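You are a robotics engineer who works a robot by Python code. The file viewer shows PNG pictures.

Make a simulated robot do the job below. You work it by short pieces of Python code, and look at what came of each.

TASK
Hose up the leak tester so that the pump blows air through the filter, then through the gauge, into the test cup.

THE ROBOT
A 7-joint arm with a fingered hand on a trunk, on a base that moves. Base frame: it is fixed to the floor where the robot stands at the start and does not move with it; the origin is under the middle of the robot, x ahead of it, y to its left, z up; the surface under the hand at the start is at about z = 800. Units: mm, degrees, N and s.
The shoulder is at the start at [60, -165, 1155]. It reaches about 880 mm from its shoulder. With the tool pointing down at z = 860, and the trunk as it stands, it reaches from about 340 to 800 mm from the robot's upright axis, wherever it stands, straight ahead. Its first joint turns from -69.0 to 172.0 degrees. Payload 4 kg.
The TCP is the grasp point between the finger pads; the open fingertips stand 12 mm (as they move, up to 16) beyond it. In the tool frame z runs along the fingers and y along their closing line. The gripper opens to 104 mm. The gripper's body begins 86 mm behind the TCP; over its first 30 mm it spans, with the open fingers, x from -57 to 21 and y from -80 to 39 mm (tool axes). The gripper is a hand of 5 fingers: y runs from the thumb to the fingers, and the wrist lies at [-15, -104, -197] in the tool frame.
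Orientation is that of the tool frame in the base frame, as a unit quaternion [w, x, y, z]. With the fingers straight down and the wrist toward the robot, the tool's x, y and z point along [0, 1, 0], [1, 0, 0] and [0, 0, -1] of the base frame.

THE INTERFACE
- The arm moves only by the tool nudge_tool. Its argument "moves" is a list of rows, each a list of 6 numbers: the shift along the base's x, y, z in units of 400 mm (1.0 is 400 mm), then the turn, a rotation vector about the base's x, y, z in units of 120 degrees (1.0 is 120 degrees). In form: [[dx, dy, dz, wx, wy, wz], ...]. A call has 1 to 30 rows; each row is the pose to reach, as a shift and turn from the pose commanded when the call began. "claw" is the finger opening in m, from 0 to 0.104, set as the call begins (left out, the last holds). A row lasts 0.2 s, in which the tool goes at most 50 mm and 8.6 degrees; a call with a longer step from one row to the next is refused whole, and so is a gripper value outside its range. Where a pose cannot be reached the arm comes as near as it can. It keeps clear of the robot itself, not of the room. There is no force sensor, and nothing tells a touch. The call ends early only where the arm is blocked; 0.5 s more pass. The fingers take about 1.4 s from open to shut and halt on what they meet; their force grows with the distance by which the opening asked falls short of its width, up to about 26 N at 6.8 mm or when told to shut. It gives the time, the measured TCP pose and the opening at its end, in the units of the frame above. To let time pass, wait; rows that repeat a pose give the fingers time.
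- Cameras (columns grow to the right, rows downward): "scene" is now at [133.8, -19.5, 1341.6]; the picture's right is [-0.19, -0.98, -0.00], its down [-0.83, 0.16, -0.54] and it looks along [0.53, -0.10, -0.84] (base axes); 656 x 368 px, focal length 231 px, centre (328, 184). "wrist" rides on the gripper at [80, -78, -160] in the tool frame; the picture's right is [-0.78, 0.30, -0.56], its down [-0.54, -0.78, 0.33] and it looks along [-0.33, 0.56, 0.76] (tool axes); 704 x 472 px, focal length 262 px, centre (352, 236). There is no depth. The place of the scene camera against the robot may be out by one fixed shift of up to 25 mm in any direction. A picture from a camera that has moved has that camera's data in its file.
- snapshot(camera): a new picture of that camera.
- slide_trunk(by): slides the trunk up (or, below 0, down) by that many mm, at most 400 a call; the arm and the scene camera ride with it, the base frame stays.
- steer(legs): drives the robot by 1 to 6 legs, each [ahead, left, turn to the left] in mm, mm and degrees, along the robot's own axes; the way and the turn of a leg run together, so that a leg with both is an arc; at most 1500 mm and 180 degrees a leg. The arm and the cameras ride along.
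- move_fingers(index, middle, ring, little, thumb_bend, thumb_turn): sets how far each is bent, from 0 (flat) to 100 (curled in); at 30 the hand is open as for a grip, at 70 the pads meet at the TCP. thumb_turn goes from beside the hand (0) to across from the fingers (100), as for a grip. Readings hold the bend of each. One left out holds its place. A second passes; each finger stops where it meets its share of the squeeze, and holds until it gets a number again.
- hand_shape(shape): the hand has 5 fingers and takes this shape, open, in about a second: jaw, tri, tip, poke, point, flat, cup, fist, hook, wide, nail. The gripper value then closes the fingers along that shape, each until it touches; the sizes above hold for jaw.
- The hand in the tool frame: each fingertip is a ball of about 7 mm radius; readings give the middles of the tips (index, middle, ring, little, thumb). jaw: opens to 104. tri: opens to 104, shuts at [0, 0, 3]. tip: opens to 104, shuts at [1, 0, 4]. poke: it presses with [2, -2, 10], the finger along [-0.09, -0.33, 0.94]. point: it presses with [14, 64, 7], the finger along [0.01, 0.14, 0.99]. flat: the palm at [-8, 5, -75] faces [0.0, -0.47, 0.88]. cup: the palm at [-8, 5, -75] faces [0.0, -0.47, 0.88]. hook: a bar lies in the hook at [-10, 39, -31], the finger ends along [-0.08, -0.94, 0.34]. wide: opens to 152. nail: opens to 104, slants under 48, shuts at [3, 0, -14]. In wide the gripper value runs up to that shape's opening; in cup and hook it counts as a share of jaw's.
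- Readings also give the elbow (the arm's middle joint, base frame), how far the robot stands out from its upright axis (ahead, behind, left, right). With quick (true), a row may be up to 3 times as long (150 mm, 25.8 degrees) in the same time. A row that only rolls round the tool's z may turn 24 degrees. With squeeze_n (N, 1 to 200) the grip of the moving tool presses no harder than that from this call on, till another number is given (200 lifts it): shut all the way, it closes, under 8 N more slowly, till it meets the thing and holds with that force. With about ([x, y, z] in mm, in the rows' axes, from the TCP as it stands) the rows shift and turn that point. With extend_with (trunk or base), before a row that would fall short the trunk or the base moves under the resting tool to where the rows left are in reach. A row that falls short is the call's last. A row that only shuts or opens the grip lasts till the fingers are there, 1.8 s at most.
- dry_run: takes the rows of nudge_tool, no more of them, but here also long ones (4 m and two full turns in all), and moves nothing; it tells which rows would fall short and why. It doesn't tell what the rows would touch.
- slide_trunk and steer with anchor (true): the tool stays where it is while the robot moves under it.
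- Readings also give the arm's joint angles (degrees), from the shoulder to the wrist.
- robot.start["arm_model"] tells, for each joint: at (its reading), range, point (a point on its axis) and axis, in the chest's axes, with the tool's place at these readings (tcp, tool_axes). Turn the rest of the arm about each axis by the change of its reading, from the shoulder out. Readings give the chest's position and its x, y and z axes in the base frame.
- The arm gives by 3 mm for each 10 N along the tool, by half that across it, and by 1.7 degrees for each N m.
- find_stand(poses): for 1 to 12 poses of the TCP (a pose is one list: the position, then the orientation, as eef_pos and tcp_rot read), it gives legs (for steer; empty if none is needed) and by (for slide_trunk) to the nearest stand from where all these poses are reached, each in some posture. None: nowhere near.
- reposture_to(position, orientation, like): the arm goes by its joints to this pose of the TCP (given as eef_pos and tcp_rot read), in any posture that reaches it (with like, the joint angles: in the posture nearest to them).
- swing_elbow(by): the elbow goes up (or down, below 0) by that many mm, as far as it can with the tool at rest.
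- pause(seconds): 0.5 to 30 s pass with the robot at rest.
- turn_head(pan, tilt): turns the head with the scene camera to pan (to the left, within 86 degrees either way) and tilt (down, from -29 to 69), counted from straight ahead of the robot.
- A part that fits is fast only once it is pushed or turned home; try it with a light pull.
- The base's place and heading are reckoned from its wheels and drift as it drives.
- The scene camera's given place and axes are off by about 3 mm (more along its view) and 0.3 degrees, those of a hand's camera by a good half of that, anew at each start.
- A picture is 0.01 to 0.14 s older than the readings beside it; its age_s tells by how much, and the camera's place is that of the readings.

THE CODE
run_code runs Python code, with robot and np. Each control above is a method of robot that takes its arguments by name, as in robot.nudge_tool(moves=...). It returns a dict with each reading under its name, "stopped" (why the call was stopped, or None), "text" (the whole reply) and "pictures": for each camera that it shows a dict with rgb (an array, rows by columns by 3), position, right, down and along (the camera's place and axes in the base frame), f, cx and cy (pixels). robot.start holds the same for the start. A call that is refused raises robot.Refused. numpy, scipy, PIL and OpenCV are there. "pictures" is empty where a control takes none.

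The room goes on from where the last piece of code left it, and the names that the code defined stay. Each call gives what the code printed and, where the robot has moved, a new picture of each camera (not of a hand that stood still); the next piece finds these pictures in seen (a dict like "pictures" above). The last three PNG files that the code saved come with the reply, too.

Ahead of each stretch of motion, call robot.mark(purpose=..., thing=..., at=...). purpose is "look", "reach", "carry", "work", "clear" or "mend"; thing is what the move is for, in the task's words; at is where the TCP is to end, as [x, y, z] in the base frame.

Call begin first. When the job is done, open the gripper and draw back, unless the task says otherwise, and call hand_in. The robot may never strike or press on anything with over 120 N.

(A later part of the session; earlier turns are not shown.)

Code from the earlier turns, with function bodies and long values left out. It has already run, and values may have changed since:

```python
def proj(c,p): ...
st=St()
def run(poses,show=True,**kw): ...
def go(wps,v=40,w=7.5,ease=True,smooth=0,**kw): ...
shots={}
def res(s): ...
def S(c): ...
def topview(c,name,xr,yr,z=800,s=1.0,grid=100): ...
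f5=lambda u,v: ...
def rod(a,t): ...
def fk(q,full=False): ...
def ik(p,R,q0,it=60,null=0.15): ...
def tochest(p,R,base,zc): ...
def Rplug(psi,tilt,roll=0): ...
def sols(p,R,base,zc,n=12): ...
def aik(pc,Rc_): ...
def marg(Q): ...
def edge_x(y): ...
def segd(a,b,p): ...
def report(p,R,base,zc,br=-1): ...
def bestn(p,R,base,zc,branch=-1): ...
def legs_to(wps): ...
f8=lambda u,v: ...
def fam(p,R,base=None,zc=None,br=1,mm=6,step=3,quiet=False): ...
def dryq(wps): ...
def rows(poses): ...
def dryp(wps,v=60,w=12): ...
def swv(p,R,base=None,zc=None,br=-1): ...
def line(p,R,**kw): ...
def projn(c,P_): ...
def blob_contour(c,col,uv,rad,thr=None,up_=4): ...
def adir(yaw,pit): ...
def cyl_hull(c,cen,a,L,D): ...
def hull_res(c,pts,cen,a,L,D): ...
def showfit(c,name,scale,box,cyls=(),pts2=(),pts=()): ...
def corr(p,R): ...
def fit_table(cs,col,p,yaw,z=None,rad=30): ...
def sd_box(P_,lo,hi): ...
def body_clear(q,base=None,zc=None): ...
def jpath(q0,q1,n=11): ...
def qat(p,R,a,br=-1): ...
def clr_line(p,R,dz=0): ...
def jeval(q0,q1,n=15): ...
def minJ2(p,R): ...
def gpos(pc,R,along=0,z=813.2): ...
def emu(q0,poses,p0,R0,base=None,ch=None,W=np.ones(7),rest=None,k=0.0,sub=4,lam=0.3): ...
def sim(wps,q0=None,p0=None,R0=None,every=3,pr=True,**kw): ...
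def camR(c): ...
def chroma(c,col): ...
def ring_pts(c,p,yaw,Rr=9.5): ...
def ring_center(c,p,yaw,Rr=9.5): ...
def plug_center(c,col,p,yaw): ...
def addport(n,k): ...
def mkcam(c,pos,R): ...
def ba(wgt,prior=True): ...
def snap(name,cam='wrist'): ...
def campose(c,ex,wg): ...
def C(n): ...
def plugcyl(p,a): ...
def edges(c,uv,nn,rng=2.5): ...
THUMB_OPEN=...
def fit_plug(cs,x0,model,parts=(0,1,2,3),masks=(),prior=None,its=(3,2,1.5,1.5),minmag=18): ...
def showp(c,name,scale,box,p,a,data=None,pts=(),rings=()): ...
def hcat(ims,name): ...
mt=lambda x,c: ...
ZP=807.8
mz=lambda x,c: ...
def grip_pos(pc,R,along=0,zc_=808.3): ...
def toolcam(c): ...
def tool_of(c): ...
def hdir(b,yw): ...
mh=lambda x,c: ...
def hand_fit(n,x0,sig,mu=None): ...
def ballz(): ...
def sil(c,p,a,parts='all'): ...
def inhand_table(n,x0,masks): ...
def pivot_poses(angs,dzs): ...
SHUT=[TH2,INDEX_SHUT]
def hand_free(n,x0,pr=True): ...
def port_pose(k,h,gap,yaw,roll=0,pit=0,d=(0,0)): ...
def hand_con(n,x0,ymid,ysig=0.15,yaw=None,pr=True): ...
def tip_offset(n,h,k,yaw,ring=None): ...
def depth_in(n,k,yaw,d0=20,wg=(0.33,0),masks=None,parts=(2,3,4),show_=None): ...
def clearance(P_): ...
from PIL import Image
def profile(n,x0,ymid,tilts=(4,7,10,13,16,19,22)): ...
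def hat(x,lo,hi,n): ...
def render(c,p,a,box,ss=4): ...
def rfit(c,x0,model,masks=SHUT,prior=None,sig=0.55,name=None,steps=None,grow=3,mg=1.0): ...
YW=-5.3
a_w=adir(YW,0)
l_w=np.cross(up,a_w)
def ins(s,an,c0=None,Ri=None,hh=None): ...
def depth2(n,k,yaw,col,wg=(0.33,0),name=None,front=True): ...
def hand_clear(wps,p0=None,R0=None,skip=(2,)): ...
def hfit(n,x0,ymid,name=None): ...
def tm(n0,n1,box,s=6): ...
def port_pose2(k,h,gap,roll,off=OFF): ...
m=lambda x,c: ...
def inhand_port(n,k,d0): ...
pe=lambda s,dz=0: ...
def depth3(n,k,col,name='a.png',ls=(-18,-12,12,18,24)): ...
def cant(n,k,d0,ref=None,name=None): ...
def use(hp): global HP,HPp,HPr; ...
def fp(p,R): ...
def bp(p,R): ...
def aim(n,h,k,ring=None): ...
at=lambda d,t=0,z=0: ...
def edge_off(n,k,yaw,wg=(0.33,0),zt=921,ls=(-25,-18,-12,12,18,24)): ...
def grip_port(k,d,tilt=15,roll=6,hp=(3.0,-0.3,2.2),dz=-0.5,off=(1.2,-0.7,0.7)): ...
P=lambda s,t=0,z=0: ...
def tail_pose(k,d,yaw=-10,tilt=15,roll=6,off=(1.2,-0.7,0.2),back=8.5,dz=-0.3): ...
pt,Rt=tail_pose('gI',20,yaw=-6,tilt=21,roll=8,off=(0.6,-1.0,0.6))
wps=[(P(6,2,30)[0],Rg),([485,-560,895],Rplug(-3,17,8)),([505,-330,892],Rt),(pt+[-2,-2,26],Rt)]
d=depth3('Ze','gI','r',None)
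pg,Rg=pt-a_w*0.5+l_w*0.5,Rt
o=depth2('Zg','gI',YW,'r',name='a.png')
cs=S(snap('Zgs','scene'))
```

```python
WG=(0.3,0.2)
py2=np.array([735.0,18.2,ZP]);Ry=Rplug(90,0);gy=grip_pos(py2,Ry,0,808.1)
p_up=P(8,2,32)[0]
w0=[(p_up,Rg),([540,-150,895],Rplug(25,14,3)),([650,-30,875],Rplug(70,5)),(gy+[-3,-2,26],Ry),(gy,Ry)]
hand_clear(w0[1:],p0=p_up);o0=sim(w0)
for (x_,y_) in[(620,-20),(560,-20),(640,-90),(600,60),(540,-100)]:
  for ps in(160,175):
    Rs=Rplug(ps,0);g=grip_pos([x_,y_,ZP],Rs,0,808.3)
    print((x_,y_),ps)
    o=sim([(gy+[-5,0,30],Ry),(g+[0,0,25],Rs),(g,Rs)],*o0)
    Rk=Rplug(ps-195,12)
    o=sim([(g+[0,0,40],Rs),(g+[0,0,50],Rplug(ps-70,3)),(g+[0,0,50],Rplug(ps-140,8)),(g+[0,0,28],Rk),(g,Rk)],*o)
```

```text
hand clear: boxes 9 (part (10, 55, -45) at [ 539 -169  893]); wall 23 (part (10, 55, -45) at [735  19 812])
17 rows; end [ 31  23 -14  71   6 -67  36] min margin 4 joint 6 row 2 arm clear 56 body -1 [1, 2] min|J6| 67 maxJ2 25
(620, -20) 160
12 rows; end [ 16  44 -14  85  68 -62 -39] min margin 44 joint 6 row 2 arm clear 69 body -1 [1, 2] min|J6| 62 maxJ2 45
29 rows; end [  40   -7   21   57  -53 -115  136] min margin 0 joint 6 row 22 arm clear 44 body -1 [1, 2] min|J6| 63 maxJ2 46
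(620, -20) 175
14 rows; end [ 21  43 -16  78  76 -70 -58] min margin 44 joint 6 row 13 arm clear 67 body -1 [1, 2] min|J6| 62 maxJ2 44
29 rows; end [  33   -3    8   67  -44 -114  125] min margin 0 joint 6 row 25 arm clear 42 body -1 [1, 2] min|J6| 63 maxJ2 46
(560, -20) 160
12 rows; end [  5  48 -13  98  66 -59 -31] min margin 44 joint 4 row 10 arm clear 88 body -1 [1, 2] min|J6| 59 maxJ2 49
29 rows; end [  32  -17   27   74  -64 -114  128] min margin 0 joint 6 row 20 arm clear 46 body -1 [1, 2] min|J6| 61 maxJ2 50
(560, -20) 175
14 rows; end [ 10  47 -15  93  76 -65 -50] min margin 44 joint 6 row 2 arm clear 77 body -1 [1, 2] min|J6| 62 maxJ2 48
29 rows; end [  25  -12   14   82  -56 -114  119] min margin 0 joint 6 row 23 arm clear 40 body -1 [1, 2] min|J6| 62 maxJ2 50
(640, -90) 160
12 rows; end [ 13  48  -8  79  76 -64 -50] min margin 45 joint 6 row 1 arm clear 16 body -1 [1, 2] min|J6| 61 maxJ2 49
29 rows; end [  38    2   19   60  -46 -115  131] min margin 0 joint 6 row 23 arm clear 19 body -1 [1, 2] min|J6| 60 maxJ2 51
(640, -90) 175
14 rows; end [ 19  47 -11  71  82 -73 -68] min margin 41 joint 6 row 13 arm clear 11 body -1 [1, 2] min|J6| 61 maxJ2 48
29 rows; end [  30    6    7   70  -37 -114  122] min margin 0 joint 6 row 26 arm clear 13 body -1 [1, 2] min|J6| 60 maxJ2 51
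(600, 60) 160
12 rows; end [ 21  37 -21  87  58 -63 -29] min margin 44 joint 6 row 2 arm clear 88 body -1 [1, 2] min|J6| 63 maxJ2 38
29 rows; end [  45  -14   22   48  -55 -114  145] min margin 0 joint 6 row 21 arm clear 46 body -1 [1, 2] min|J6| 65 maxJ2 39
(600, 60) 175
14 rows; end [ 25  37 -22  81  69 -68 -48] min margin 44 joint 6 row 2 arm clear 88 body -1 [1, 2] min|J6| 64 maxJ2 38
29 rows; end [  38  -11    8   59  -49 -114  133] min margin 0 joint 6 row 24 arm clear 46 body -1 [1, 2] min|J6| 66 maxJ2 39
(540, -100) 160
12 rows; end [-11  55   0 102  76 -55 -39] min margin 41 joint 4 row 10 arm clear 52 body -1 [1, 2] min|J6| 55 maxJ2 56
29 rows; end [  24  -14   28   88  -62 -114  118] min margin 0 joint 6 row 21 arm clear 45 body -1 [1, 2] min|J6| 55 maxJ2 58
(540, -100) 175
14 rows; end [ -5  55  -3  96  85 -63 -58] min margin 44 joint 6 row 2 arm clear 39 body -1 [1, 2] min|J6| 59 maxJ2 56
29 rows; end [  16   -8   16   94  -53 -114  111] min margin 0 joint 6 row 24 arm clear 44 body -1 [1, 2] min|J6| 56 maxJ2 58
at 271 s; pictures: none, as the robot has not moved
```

```python
for (x_,y_) in[(620,-10),(590,20),(630,40),(570,-30)]:
  for ps in(195,210,225):
    Rs=Rplug(ps,0);g=grip_pos([x_,y_,ZP],Rs,0,808.3)
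    print((x_,y_),ps)
    wa=[(gy+[-5,0,30],Ry),(0.5*(g+gy)+[0,0,30],Rplug((90+ps)/2,0)),(g+[0,0,20],Rs),(g,Rs)]
    o=sim(wa,*o0);hand_clear(wa,p0=gy,R0=Ry)
    Rk=Rplug(ps-195,12)
    wb=[(g+[0,0,40],Rs),(g+[0,0,50],Rplug(ps-70,3)),(g+[0,0,50],Rplug(ps-140,8)),(g+[0,0,28],Rk),(g,Rk)]
    o=sim(wb,*o)
```

```text
(620, -10) 195
17 rows; end [ 30  40 -21  67  80 -81 -78] min margin 33 joint 6 row 16 arm clear 72 body -1 [1, 2] min|J6| 63 maxJ2 41
hand clear: wall 24 (part (10, 55, -45) at [734  19 818])
29 rows; end [  26    2   -2   77  -37 -110  113] min margin 3 joint 6 row 28 arm clear 37 body -1 [1, 2] min|J6| 65 maxJ2 45
(620, -10) 210
19 rows; end [ 37  38 -25  59  81 -90 -93] min margin 24 joint 6 row 18 arm clear 76 body -1 [1, 2] min|J6| 63 maxJ2 40
hand clear: wall 24 (part (10, 55, -45) at [734  19 818])
29 rows; end [  21    5   -5   85  -33 -104  102] min margin 8 joint 6 row 28 arm clear 35 body -1 [1, 2] min|J6| 65 maxJ2 45
(620, -10) 225
21 rows; end [  43   35  -29   51   80  -98 -108] min margin 16 joint 6 row 20 arm clear 59 body -1 [1, 2] min|J6| 63 maxJ2 40
hand clear: wall 24 (part (10, 55, -45) at [734  19 818])
29 rows; end [ 16   8  -6  92 -28 -98  91] min margin 15 joint 6 row 28 arm clear 41 body -1 [1, 2] min|J6| 65 maxJ2 45
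(590, 20) 195
17 rows; end [ 27  40 -22  75  79 -79 -72] min margin 35 joint 6 row 16 arm clear 87 body -1 [1, 2] min|J6| 63 maxJ2 41
hand clear: wall 24 (part (10, 55, -45) at [734  19 818])
29 rows; end [  24   -3   -3   80  -41 -112  114] min margin 0 joint 6 row 27 arm clear 41 body -1 [1, 2] min|J6| 66 maxJ2 44
(590, 20) 210
19 rows; end [ 33  38 -26  68  81 -87 -86] min margin 27 joint 6 row 18 arm clear 88 body -1 [1, 2] min|J6| 63 maxJ2 40
hand clear: wall 24 (part (10, 55, -45) at [734  19 818])
29 rows; end [  19    1   -7   88  -37 -107  103] min margin 6 joint 6 row 28 arm clear 45 body -1 [1, 2] min|J6| 66 maxJ2 43
(590, 20) 225
21 rows; end [  39   35  -30   61   81  -95 -100] min margin 18 joint 6 row 20 arm clear 88 body -1 [1, 2] min|J6| 63 maxJ2 39
hand clear: wall 24 (part (10, 55, -45) at [734  19 818])
29 rows; end [  15    4   -8   95  -32 -100   92] min margin 13 joint 6 row 28 arm clear 44 body -1 [1, 2] min|J6| 66 maxJ2 43
(630, 40) 195
17 rows; end [ 36  34 -24  62  77 -80 -77] min margin 33 joint 6 row 16 arm clear 88 body -1 [1, 2] min|J6| 63 maxJ2 37
hand clear: wall 24 (part (10, 55, -45) at [734  19 818])
29 rows; end [  32   -2   -4   67  -38 -109  117] min margin 4 joint 6 row 27 arm clear 43 body -1 [1, 2] min|J6| 66 maxJ2 39
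(630, 40) 210
19 rows; end [ 42  32 -27  53  78 -89 -92] min margin 25 joint 6 row 18 arm clear 71 body -1 [1, 2] min|J6| 63 maxJ2 37
hand clear: wall 24 (part (10, 55, -45) at [734  19 818])
29 rows; end [  27    1   -7   77  -35 -104  106] min margin 9 joint 6 row 28 arm clear 40 body -1 [1, 2] min|J6| 67 maxJ2 39
(630, 40) 225
21 rows; end [  49   29  -32   43   77  -96 -108] min margin 18 joint 6 row 20 arm clear 54 body -1 [1, 2] min|J6| 63 maxJ2 37
hand clear: wall 24 (part (10, 55, -45) at [734  19 818])
29 rows; end [ 22   4  -9  84 -31 -97  94] min margin 15 joint 6 row 28 arm clear 36 body -1 [1, 2] min|J6| 67 maxJ2 39
(570, -30) 195
17 rows; end [ 19  46 -18  82  83 -78 -73] min margin 36 joint 6 row 16 arm clear 66 body -1 [1, 2] min|J6| 63 maxJ2 47
hand clear: wall 24 (part (10, 55, -45) at [734  19 818])
29 rows; end [  17    0   -1   91  -41 -113  109] min margin 0 joint 6 row 27 arm clear 44 body -1 [1, 2] min|J6| 62 maxJ2 50
(570, -30) 210
19 rows; end [ 25  44 -22  75  85 -87 -87] min margin 27 joint 6 row 18 arm clear 72 body -1 [1, 2] min|J6| 63 maxJ2 45
hand clear: wall 24 (part (10, 55, -45) at [734  19 818])
29 rows; end [  12    4   -4   97  -36 -107   99] min margin 6 joint 6 row 28 arm clear 45 body -1 [1, 2] min|J6| 63 maxJ2 50
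(570, -30) 225
21 rows; end [  31   42  -27   69   84  -96 -100] min margin 18 joint 6 row 20 arm clear 73 body -1 [1, 2] min|J6| 63 maxJ2 43
hand clear: wall 24 (part (10, 55, -45) at [734  19 818])
29 rows; end [   8    7   -5  103  -30 -100   89] min margin 13 joint 6 row 28 arm clear 51 body -1 [1, 2] min|J6| 63 maxJ2 50
at 271 s; pictures: none, as the robot has not moved
```

```python
robot.mark(purpose='clear',thing='red hose plug in gauge IN',at=[float(v) for v in p_up])
run([P(16,1.2),P(11.5,0.2)])
run([P(11,0.1),P(10,0),P(9,0,2)],claw=0.025)
w0=[(p_up,Rg),([520,-135,897],Rplug(22,17,3)),([640,-25,875],Rplug(68,6)),(gy+[-3,-2,26],Ry)]
hand_clear(w0[1:],p0=p_up);sim(w0)
robot.mark(purpose='reach',thing='yellow hose plug',at=[float(v) for v in gy])
go(w0,v=42,w=8,smooth=0.8)
snap('Zh');snap('Zhs','scene');c=C('Zh')
xy_,rms,data=fit_plug([c],[735,18.2,-90],mz,masks=[THUMB_OPEN],parts=(0,1,2,3,4),its=(4,3,2,1.5));print(xy_,rms)
u,v=proj(c,mz(xy_,c)[0]).astype(int);showp(c,'a.png',8,(u-55,v-70,u+75,v+45),*mz(xy_,c),data[0])
```

```text
t 272.4 pos [ 533.4 -261.3  854.7] err [ 0.47 -1.35  2.95] rot err [-0.23  0.46  0.01] gap 0.0 stopped None q [-3.1, 9.9, 27.7, 117.9, -24.4, -107.8, 102.0] elbow [180.9, -197.1, 905.9]
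t 273.9 pos [ 531.4 -260.2  854.4] err [ 0.98 -0.29  0.65] rot err [-0.12  0.45  0.03] gap 24.2 stopped None q [-3.5, 9.8, 27.7, 118.4, -24.3, -107.9, 101.9] elbow [178.4, -195.1, 906.0]
hand clear: boxes 31 (part (10, 55, -45) at [ 523 -158  894]); wall 26 (part (10, 55, -45) at [732  17 838])
16 rows; end [ 30  25 -14  77   8 -72  37] min margin 3 joint 6 row 2 arm clear 57 body 25 [1, 2] min|J6| 72 maxJ2 25
t 277.4 pos [734.7  15.9 838. ] err [ 2.31 -0.66  0.4 ] rot err [-0.24  0.08 -0.16] gap 24.2 stopped None q [30.3, 24.4, -13.1, 77.3, 6.4, -73.0, 36.3] elbow [362.4, -173.3, 981.9]
[734.44  20.57 -90.76] 0.2947377932325102
at 277 s; pictures: scene, wrist, a.png
```

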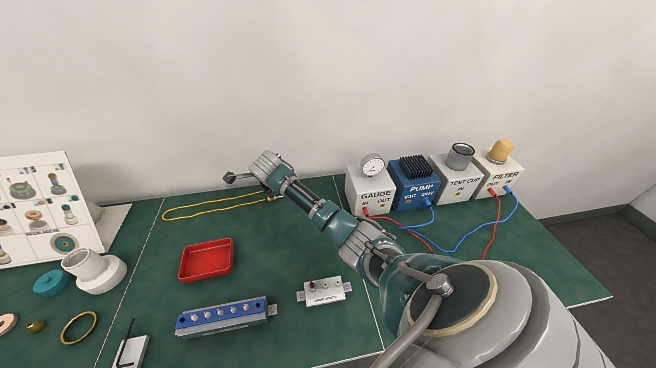

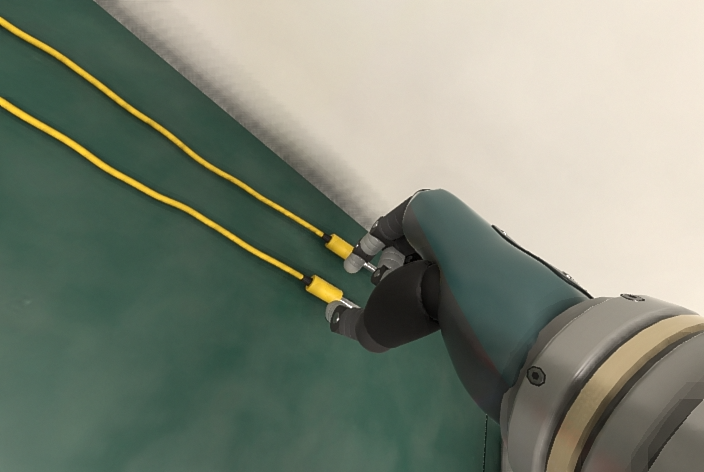

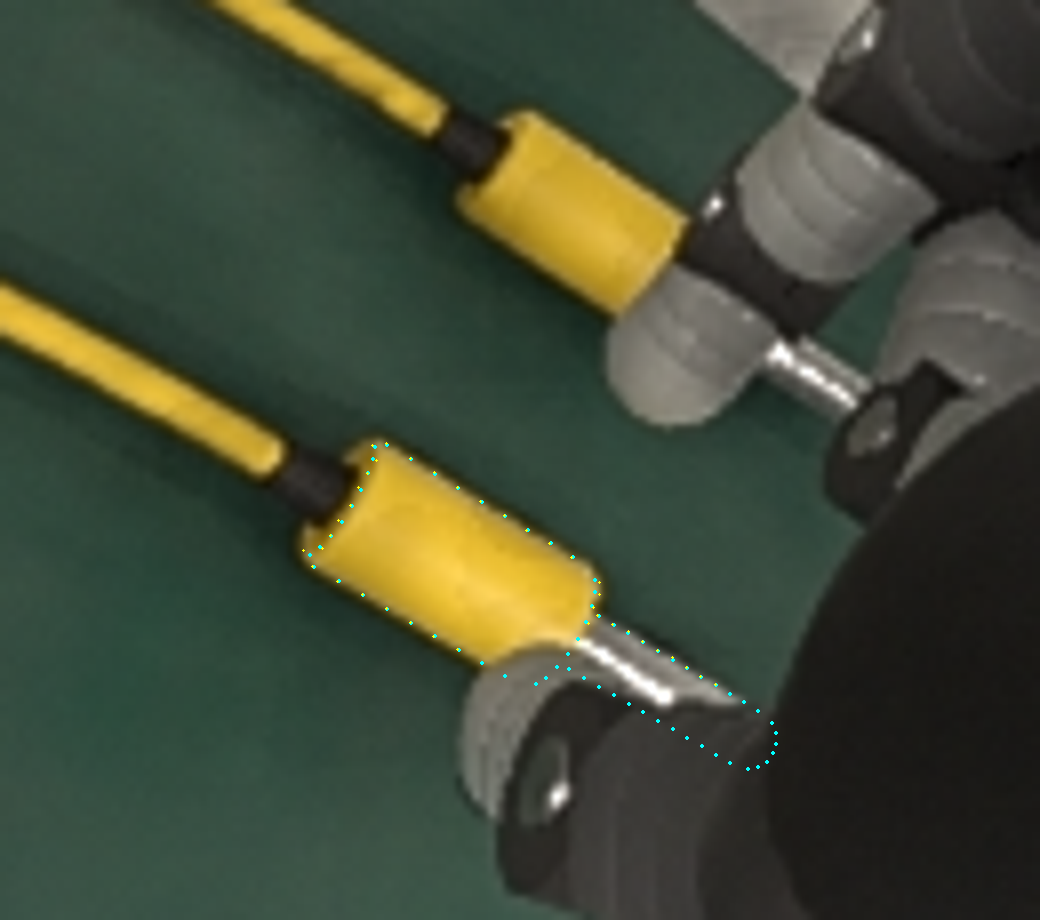

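```python
Ry=Rplug(89.5,0);gy=grip_pos([734.0,19.3,ZP],Ry,0,808.1)
go([(gy+[0,0,8],Ry),(gy,Ry)],v=12,w=3)
run([(gy,Ry)],claw=0,squeeze_n=8)
snap('Zi');print(st.r['fingertips'])
showp(C('Zi'),'a.png',8,(285,240,405,330),None,None)
```

```text
t 278.5 pos [735.8  17.8 812.7] err [ 1.41 -1.85  1.1 ] rot err [-0.24 -0.08  0.34] gap 24.2 stopped None q [29.8, 23.3, -13.6, 73.5, 5.1, -68.8, 37.1] elbow [362.2, -167.5, 976.2]
t 280.0 pos [735.6  17.7 812.4] err [ 1.21 -1.95  0.8 ] rot err [-0.24 -0.08  0.34] gap 9.6 stopped None q [29.8, 23.3, -13.6, 73.6, 5.1, -68.8, 37.1] elbow [362.2, -167.5, 976.2]
[[0.2, 10.0, 4.2], [-8.2, -3.7, -52.1], [-25.4, -8.0, -58.9], [-35.2, -7.7, -65.3], [-0.2, -12.8, 3.5]]
at 280 s; pictures: scene, wrist, a.png
```

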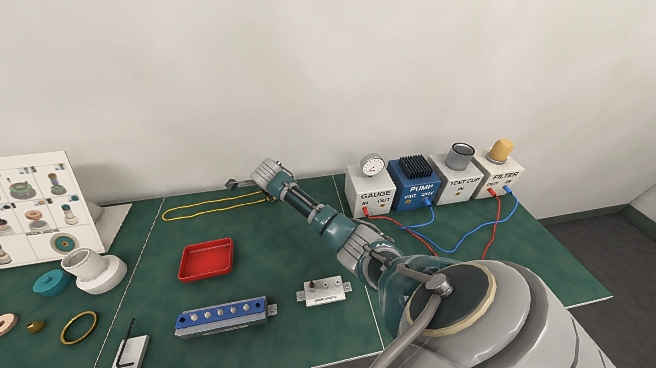

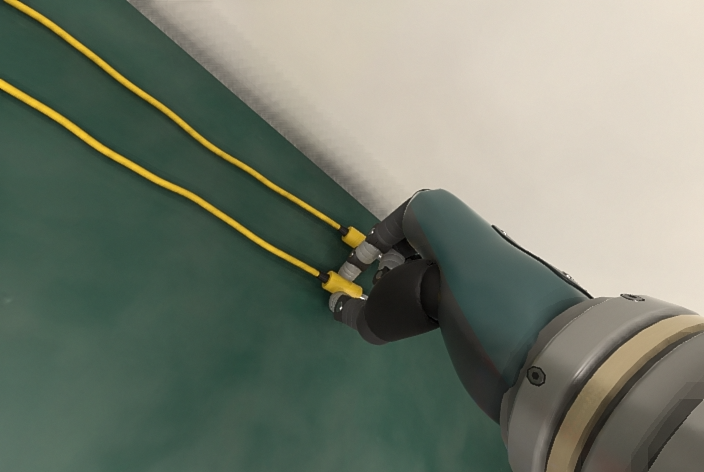

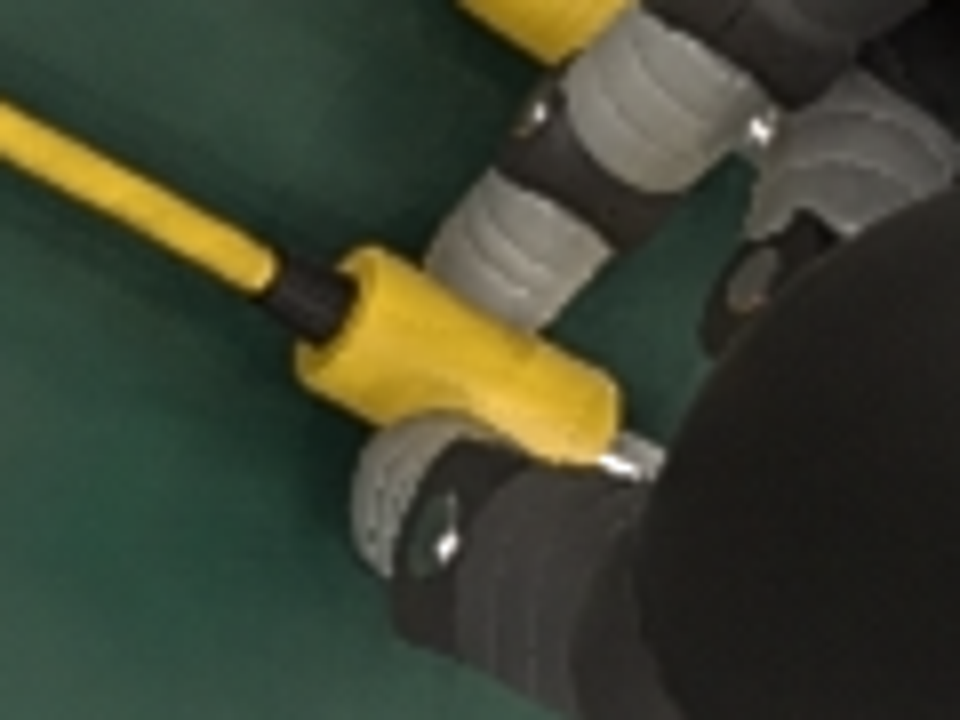

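```python
Rs=Rplug(215,0);g=grip_pos([600,-15,ZP],Rs,0,808.9)
wa=[(gy+[-6,0,22],Ry),([645,-5,840],Rplug(115,0)),([570,-40,840],Rplug(165,0)),(g+[-6,-4,12],Rplug(210,0)),(g,Rs)]
hand_clear(wa);sim(wa)
robot.mark(purpose='carry',thing='yellow hose plug, turned round for a new grip',at=[float(v) for v in g])
go(wa,v=28,w=8,smooth=0.8)
snap('Zj');snap('Zjs','scene');print(st.r['fingertips'])
topview(S(shots['Zjs']),'b.png',(430,880),(-250,430),z=805,s=1.6)
```

```text
hand clear: wall 26 (part (10, 55, -45) at [733  20 818])
19 rows; end [ 33  41 -27  66  85 -90 -93] min margin 25 joint 6 row 19 arm clear 68 body -1 [1, 2] min|J6| 60 maxJ2 52
t 284.3 pos [601.2 -14.6 814.1] err [ 2.45 -1.41  1.7 ] rot err [ 0.    0.   -0.09] gap 9.1 stopped None q [34.1, 41.5, -28.4, 66.9, 85.3, -89.9, -92.7] elbow [393.5, -249.9, 1036.1]
[[0.7, 9.8, 4.2], [-8.3, -3.0, -58.0], [-25.5, -5.1, -65.9], [-37.1, -6.1, -71.9], [0.9, -12.9, 3.6]]
at 284 s; pictures: scene, wrist, b.png
```

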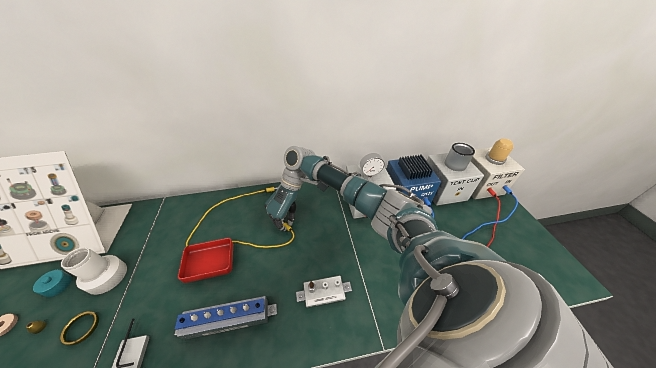

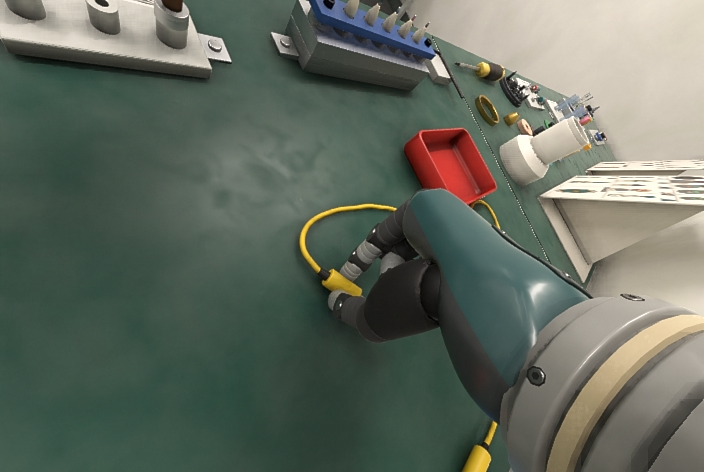

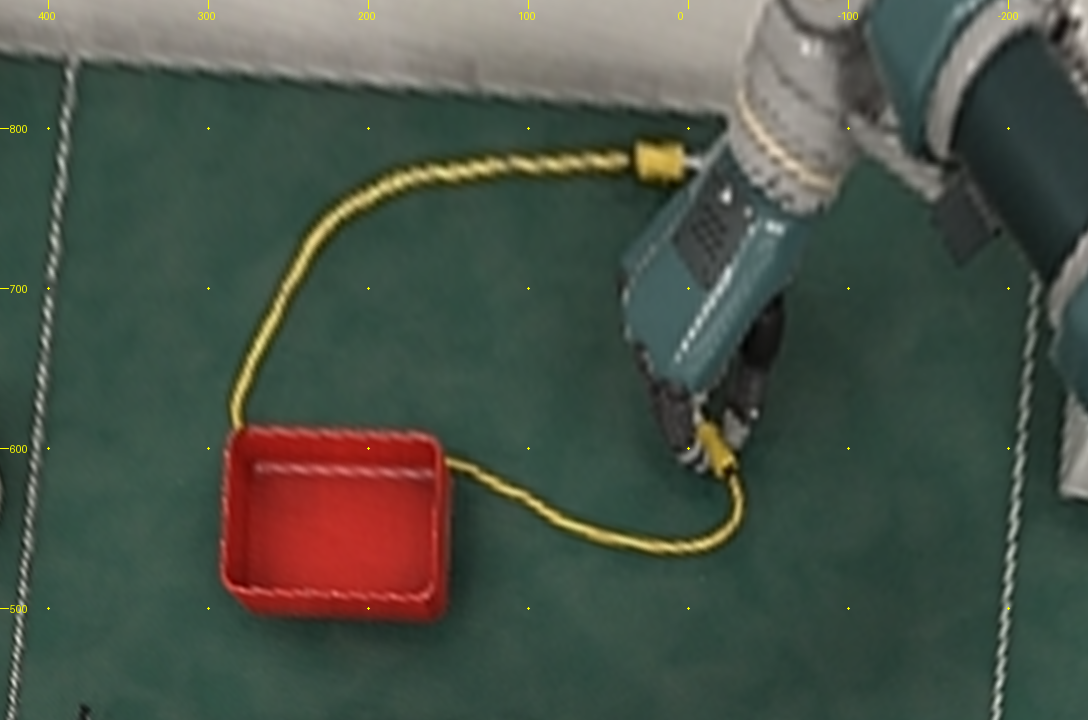

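```python
for p_ in([570,-20],[540,-60],[500,-110]):
  for ps in(-20,-40,-60):
    Rk=Rplug(ps,12);print(p_,ps,clr_line(grip_pos(p_+[ZP],Rk,0,808),Rk))
```

```text
[570, -20] -20  -45:m-3/c65 -30:m4/c47 -15:m-2/c36 0:m-8/c36 15:m-13/c33 30:m-15/c49 45:m-12/c85 60:m-9/c114 75:m-3/c124
[570, -20] -40  -45:m-1/c72 -30:m-2/c47 -15:m-8/c41 0:m-15/c41 15:m-18/c44 30:m-18/c61 45:m-15/c83 60:m-8/c124 75:m-3/c143
[570, -20] -60  -45:m-2/c78 -30:m-8/c64 -15:m-15/c56 0:m-18/c54 15:m-19/c56 30:m-18/c71 45:m-13/c101 60:m-8/c126 75:m0/c145
[540, -60] -20  -45:m-7/c67 -30:m4/c45 -15:m0/c42 0:m-9/c39 15:m-14/c38 30:m-17/c57 45:m-16/c77 60:m-10/c103 75:m-4/c103
[540, -60] -40  -45:m-2/c64 -30:m-3/c40 -15:m-10/c40 0:m-18/c30 15:m-21/c33 30:m-21/c64 45:m-18/c89 60:m-10/c125 75:m-3/c130
[540, -60] -60  -45:m-3/c60 -30:m-9/c45 -15:m-18/c40 0:m-22/c34 15:m-24/c44 30:m-22/c64 45:m-16/c103 60:m-10/c122 75:m0/c128
[500, -110] -20  -45:m-8/c67 -30:m-0/c60 -15:m0/c57 0:m-7/c52 15:m-15/c53 30:m-18/c62 45:m-17/c82 60:m-13/c87 75:m-4/c87
[500, -110] -40  -45:m-3/c58 -30:m1/c49 -15:m-11/c44 0:m-17/c38 15:m-23/c47 30:m-24/c66 45:m-19/c92 60:m-14/c108 75:m-3/c109
[500, -110] -60  -45:m-1/c59 -30:m-10/c44 -15:m-17/c43 0:m-25/c34 15:m-27/c46 30:m-25/c76 45:m-21/c100 60:m-11/c121 75:m-3/c121
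at 284 s; pictures: none, as the robot has not moved
```

```python
for dz in(0,80,150):
  for tilt in(12,20):
    for ps in(-25,-45):
        Rk=Rplug(ps,tilt);print(dz,tilt,ps,clr_line(grip_pos([580,-25,ZP],Rk,0,808),Rk,dz))
```

```text
0 12 -25  -45:m-3/c71 -30:m6/c43 -15:m-1/c35 0:m-9/c35 15:m-13/c35 30:m-15/c55 45:m-13/c77 60:m-8/c120 75:m-4/c135
0 12 -45  -45:m2/c75 -30:m-4/c52 -15:m-9/c48 0:m-15/c48 15:m-17/c49 30:m-17/c70 45:m-14/c92 60:m-7/c131 75:m-1/c143
0 20 -25  -45:m-3/c63 -30:m3/c47 -15:m1/c34 0:m-5/c35 15:m-11/c31 30:m-13/c44 45:m-12/c78 60:m-9/c105 75:m-1/c114
0 20 -45  -45:m-1/c72 -30:m-0/c47 -15:m-6/c40 0:m-13/c43 15:m-16/c44 30:m-17/c59 45:m-15/c78 60:m-9/c116 75:m-4/c137
80 12 -25  -45:m1/c108 -30:m9/c98 -15:m9/c94 0:m3/c94 15:m-0/c97 30:m-2/c110 45:m-1/c122 60:m-4/c134 75:m-7/c139
80 12 -45  -45:m7/c124 -30:m6/c111 -15:m2/c108 0:m-2/c111 15:m-3/c115 30:m-5/c127 45:m-5/c141 60:m2/c147 75:m5/c147
80 20 -25  -45:m1/c94 -30:m6/c88 -15:m11/c81 0:m6/c80 15:m1/c86 30:m-0/c94 45:m-2/c106 60:m-7/c113 75:m2/c114
80 20 -45  -45:m5/c113 -30:m9/c105 -15:m5/c100 0:m-0/c99 15:m-2/c105 30:m-7/c116 45:m-2/c125 60:m2/c138 75:m6/c138
150 12 -25  -45:m7/c129 -30:m12/c126 -15:m17/c125 0:m15/c125 15:m13/c127 30:m11/c131 45:m6/c134 60:m-1/c139 75:m-5/c139
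150 12 -45  -45:m13/c150 -30:m11/c149 -15:m8/c149 0:m5/c148 15:m1/c148 30:m-2/c148 45:m-7/c147 60:m-6/c147 75:m-3/c148
150 20 -25  -45:m6/c109 -30:m10/c106 -15:m17/c105 0:m17/c105 15:m10/c108 30:m5/c110 45:m-3/c114 60:m-8/c114 75:m-2/c115
150 20 -45  -45:m6/c140 -30:m4/c139 -15:m2/c139 0:m-2/c138 15:m-5/c138 30:m-6/c138 45:m-3/c138 60:m1/c138 75:m3/c138
at 284 s; pictures: none, as the robot has not moved
```

```python
g1=g+[0,0,-1.0]
run([(g1,Rs)]*4,claw=0.025)
robot.mark(purpose='reach',thing='yellow hose plug, new grip',at=[585.,-25.,812.])
wb=[(g1+[0,0,22],Rs),(g1+[-5,-3,45],Rplug(190,0)),(g1+[-12,-8,52],Rplug(120,4)),(g1+[-18,-10,52],Rplug(50,10))]
hand_clear(wb);sim(wb)
go(wb,v=20,w=8.4,smooth=0.6)
snap('Zk');snap('Zks','scene');c=C('Zk')
topview(c,'a.png',(500,700),(-130,130),z=ZP,s=4,grid=20)
```

```text
t 285.5 pos [600.4 -14.5 812.2] err [ 1.65 -1.31  0.8 ] rot err [ 0.    0.   -0.09] gap 27.3 stopped None q [34.1, 41.4, -28.4, 66.7, 85.2, -89.9, -92.8] elbow [393.3, -247.0, 1034.8]
hand clear: 
24 rows; end [   8   19   -8  113  -14 -101   77] min margin 14 joint 6 row 24 arm clear 67 body 15 [1, 2] min|J6| 60 maxJ2 52
t 290.4 pos [581.  -23.9 864. ] err [ 0.25 -0.71  0.6 ] rot err [-0.1  -0.04  0.09] gap 26.0 stopped None q [8.8, 18.6, -8.3, 113.0, -14.9, -101.5, 75.8] elbow [259.7, -198.2, 925.9]
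at 290 s; pictures: scene, wrist, a.png
```

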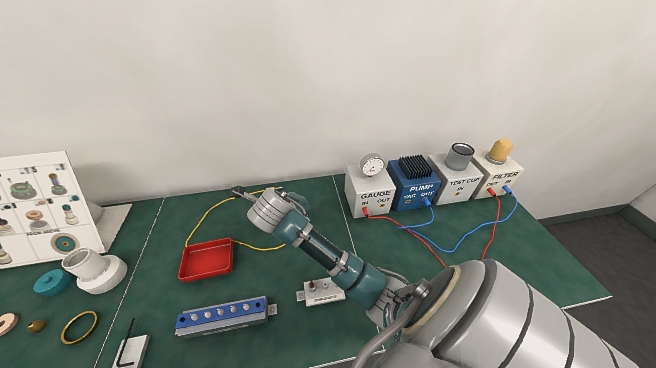

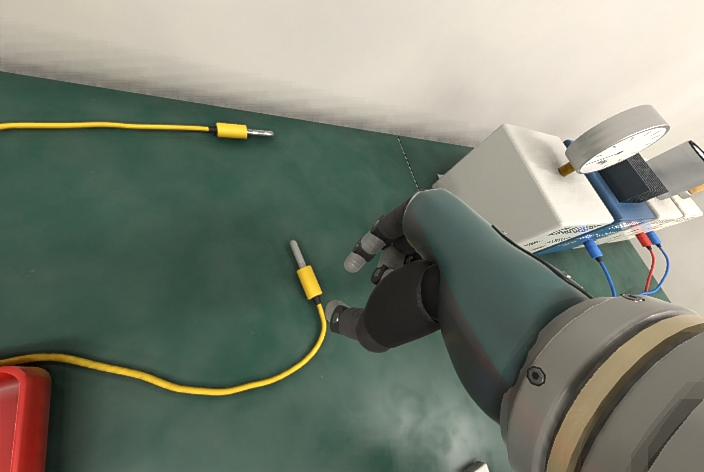

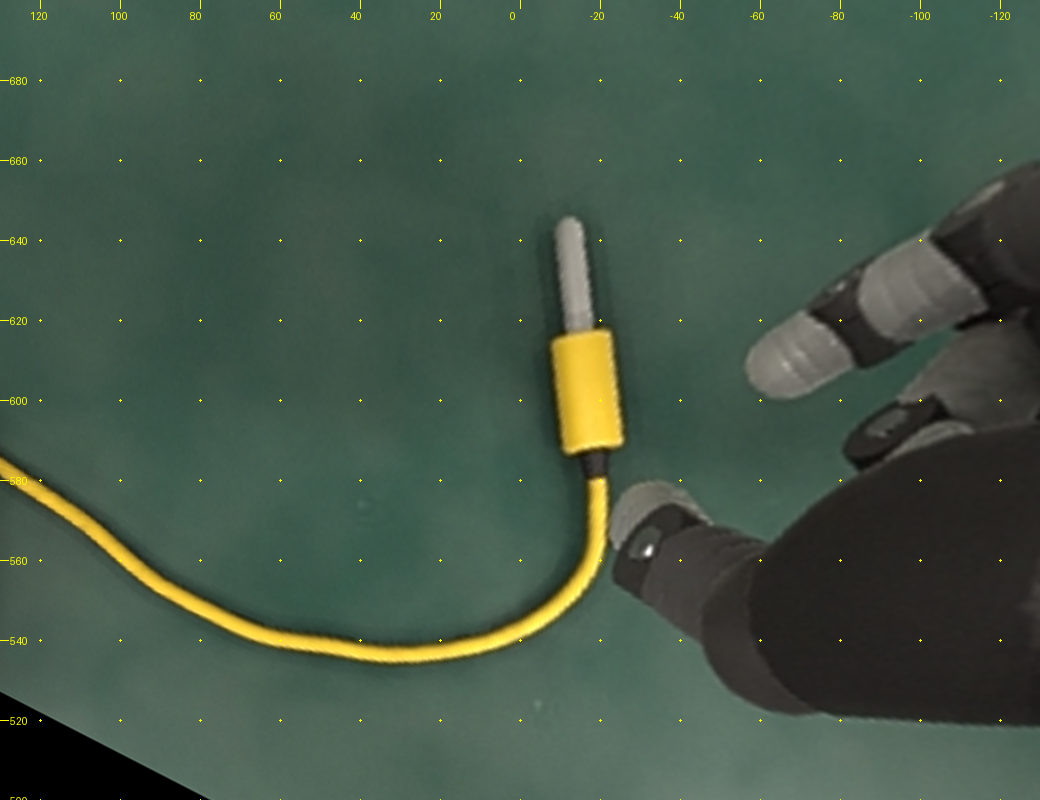

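```python
xb,rms,data=fit_plug([c],[602,-16.5,6],mz,parts=(0,1,2,3,4),its=(4,3,2,1.5));print(xb,rms)
RB=Rplug(xb[2],14);gB=grip_pos(np.r_[xb[:2],ZP],RB,0.5,808.0)+[-0.4,0.3,0];print(gB)
wps=[(gB+[-3,-1,20],RB),(gB+[0,0,7],RB),(gB,RB)]
sim(wps);print(dryp(wps))
go(wps[:1],v=20,w=7.5);go(wps[1:],v=8)
snap('Zl');c=C('Zl');x2,rms,data=fit_plug([c],xb,mz,masks=[THUMB_OPEN],its=(3,2,1.5));print(x2,rms)
tp_,tR_=tool_of(c);print('in hand',tR_.inv().apply(np.r_[x2[:2],ZP]-tp_))
```

```text
[601.45 -16.7    6.32] 0.14756246156990904
[599.74 -17.   811.32]
8 rows; end [  18    4   -5   89  -35 -110  110] min margin 3 joint 6 row 7 arm clear 34 body -2 [1, 2] min|J6| 102 maxJ2 17
4 rows: every row is in reach
t 292.2 pos [597.  -19.  832.1] err [ 0.26 -1.    0.78] rot err [-0.32  0.06 -0.01] gap 26.0 stopped None q [19.1, 5.1, -6.6, 92.1, -35.3, -113.3, 108.0] elbow [273.3, -99.0, 928.6]
t 293.3 pos [601.3 -17.2 812.9] err [ 1.56 -0.2   1.58] rot err [-0.33  0.06  0.11] gap 26.0 stopped None q [18.7, 4.7, -6.2, 88.9, -35.0, -110.2, 109.8] elbow [268.9, -97.1, 928.4]
[602.29 -16.66   6.25] 0.31005789390021227
in hand [-0.3  -0.61  4.89]
at 293 s; pictures: scene, wrist
```

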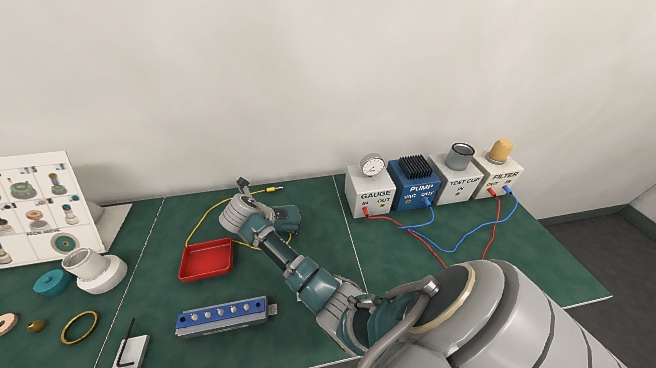

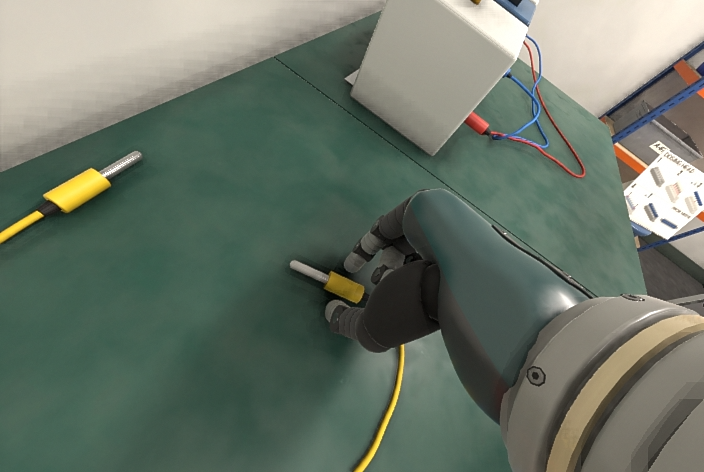

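```python
run([(gB,RB)],claw=0,squeeze_n=9)
snap('Zm');print(st.r['fingertips']);x,hY0,_=inhand_table('Zm',x2,SHUT)
wps=[(gB+[-4,-6,32],Rplug(10,16)),([520,-130,878],Rplug(18,18)),([455,-300,888],Rplug(10,17,4)),([395,-540,888],Rplug(-8,14,6)),([372,-660,885],Rplug(-14,13,6))]
hand_clear(wps);sim(wps);print(dryp(wps))
```

```text
t 294.8 pos [601.4 -17.3 812.6] err [ 1.66 -0.3   1.28] rot err [-0.33  0.06  0.11] gap 10.2 stopped None q [18.7, 4.7, -6.2, 88.9, -35.0, -110.1, 109.8] elbow [268.9, -97.1, 928.4]
[[1.4, 9.7, 3.3], [-8.5, -3.1, -51.2], [-25.3, -7.0, -58.7], [-35.3, -7.8, -64.1], [-0.1, -14.1, 3.1]]
Zm bench [602.42 -15.95   7.13] 0.35 | in hand [-0.13 -1.42  4.73 13.92 -0.68] | by size [-0.6  -0.92  5.86 14.   -0.63] 0.32
hand clear: boxes 43 (part (10, 55, -45) at [ 511 -155  879])
20 rows; end [-39  29  79  90  19 -84  74] min margin 3 joint 6 row 3 arm clear 39 body 18 [1, 2] min|J6| 84 maxJ2 29
13 rows: every row is in reach
at 295 s; pictures: scene, wrist
```

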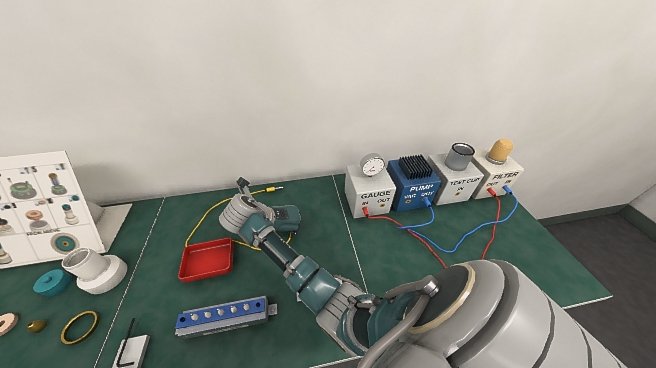

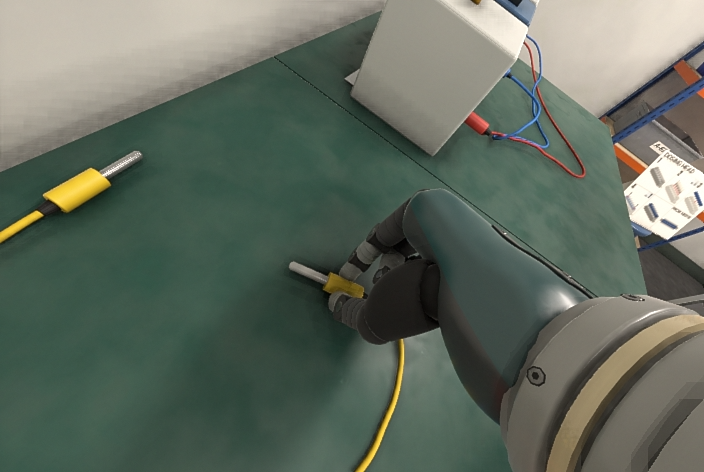

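```python
robot.mark(purpose='carry',thing='yellow hose plug to test cup IN',at=[470.,-583.,853.])
go(wps,v=28,smooth=1.2)
snap('Zn');snap('Zns','scene');print(st.r['fingertips'])
topview(S(shots['Zns']),'b.png',(300,860),(-750,200),z=ZP,s=1.35)
ims=[showp(toolcam(shots[n]),None,7,(275,235,385,330),*mh(hY0,0)) for n in['Zm','Zn']];hcat(ims,'a.png')
```

```text
t 301.5 pos [ 373.5 -659.5  885.4] err [1.5 0.5 0.4] rot err [-0.1   0.19  0.21] gap 0.0 stopped None q [-36.2, 28.3, 79.9, 92.2, 17.4, -85.4, 72.1] elbow [83.1, -376.9, 1003.4]
[[2.3, 3.6, 5.2], [-9.2, -2.1, -58.6], [-24.9, -5.5, -64.8], [-37.0, -5.7, -71.6], [-1.0, -6.9, 3.6]]
at 302 s; pictures: scene, wrist, b.png, a.png
```

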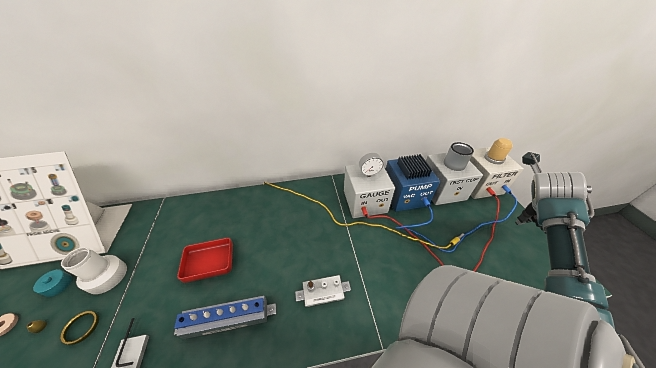

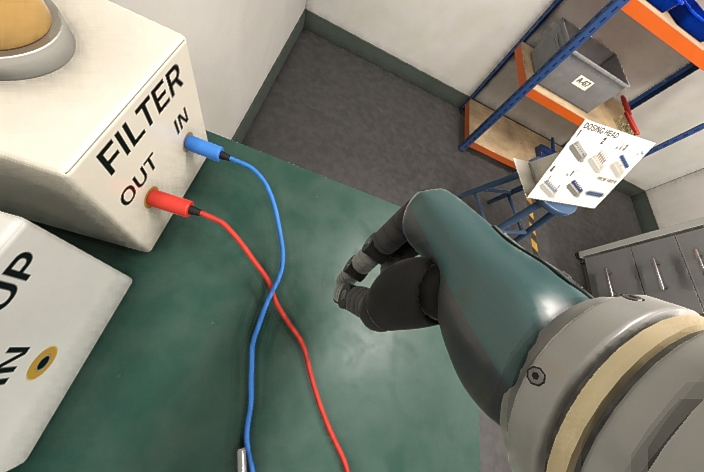

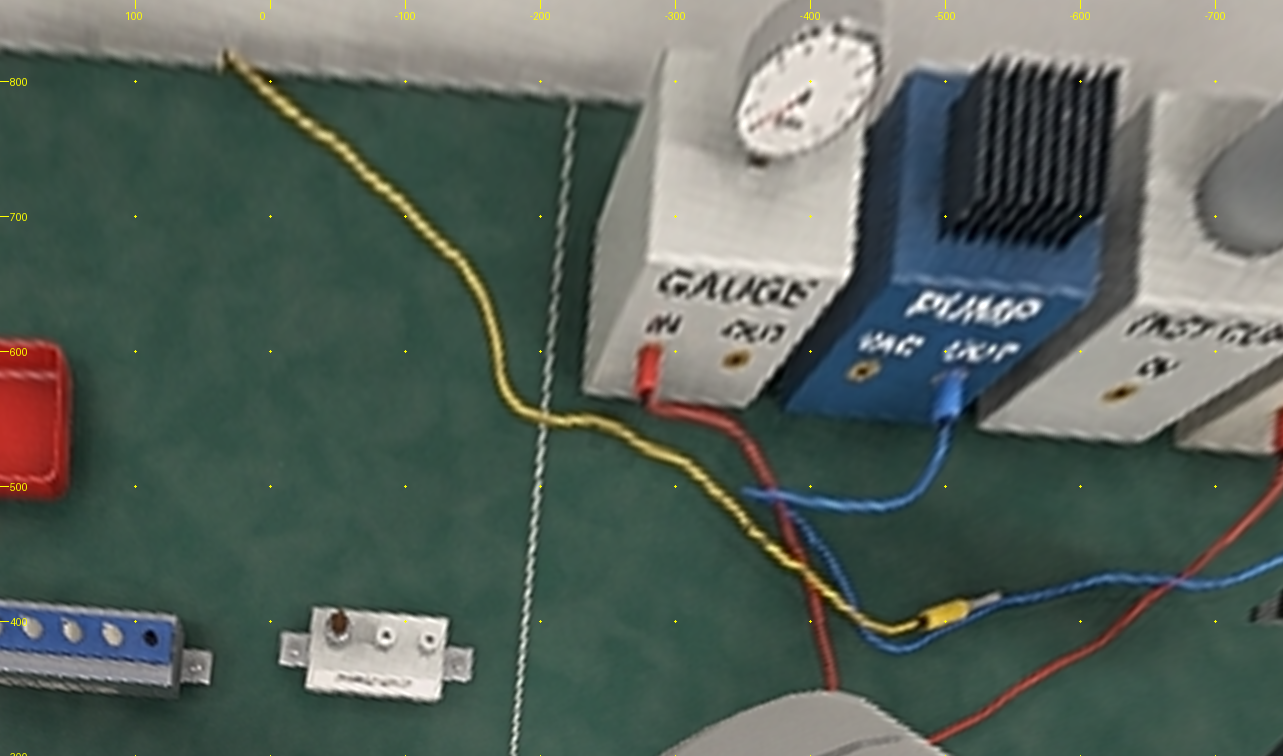

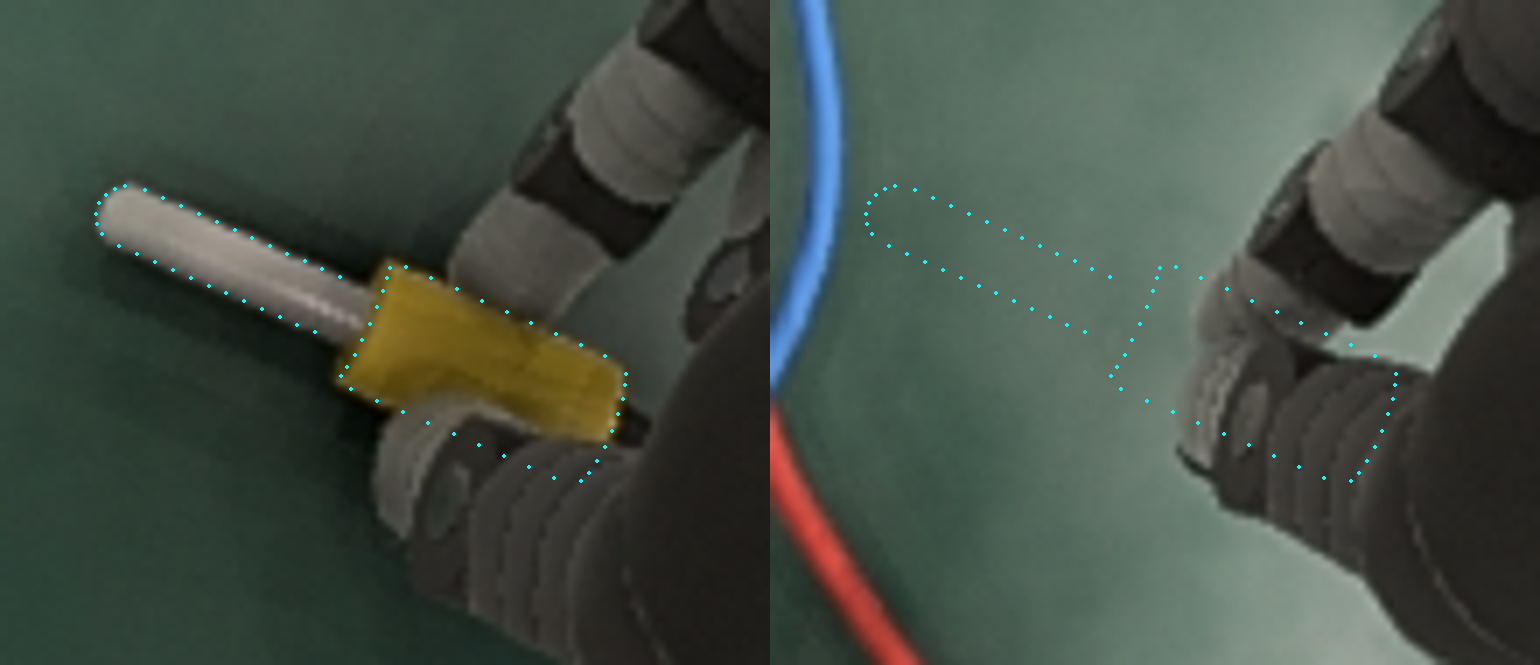

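```python
im=shots['Zns']['rgb']
Image.fromarray(im[165:205,240:300]).resize((1200,800),Image.BICUBIC).save('a.png')
Image.fromarray(im[205:275,400:500]).resize((1200,840),Image.BICUBIC).save('b.png')
c=C('Zi');topview(c,'c.png',(700,900),(-80,250),z=801,s=3.5,grid=20)
```

```text
at 302 s; pictures: a.png, b.png, c.png
```

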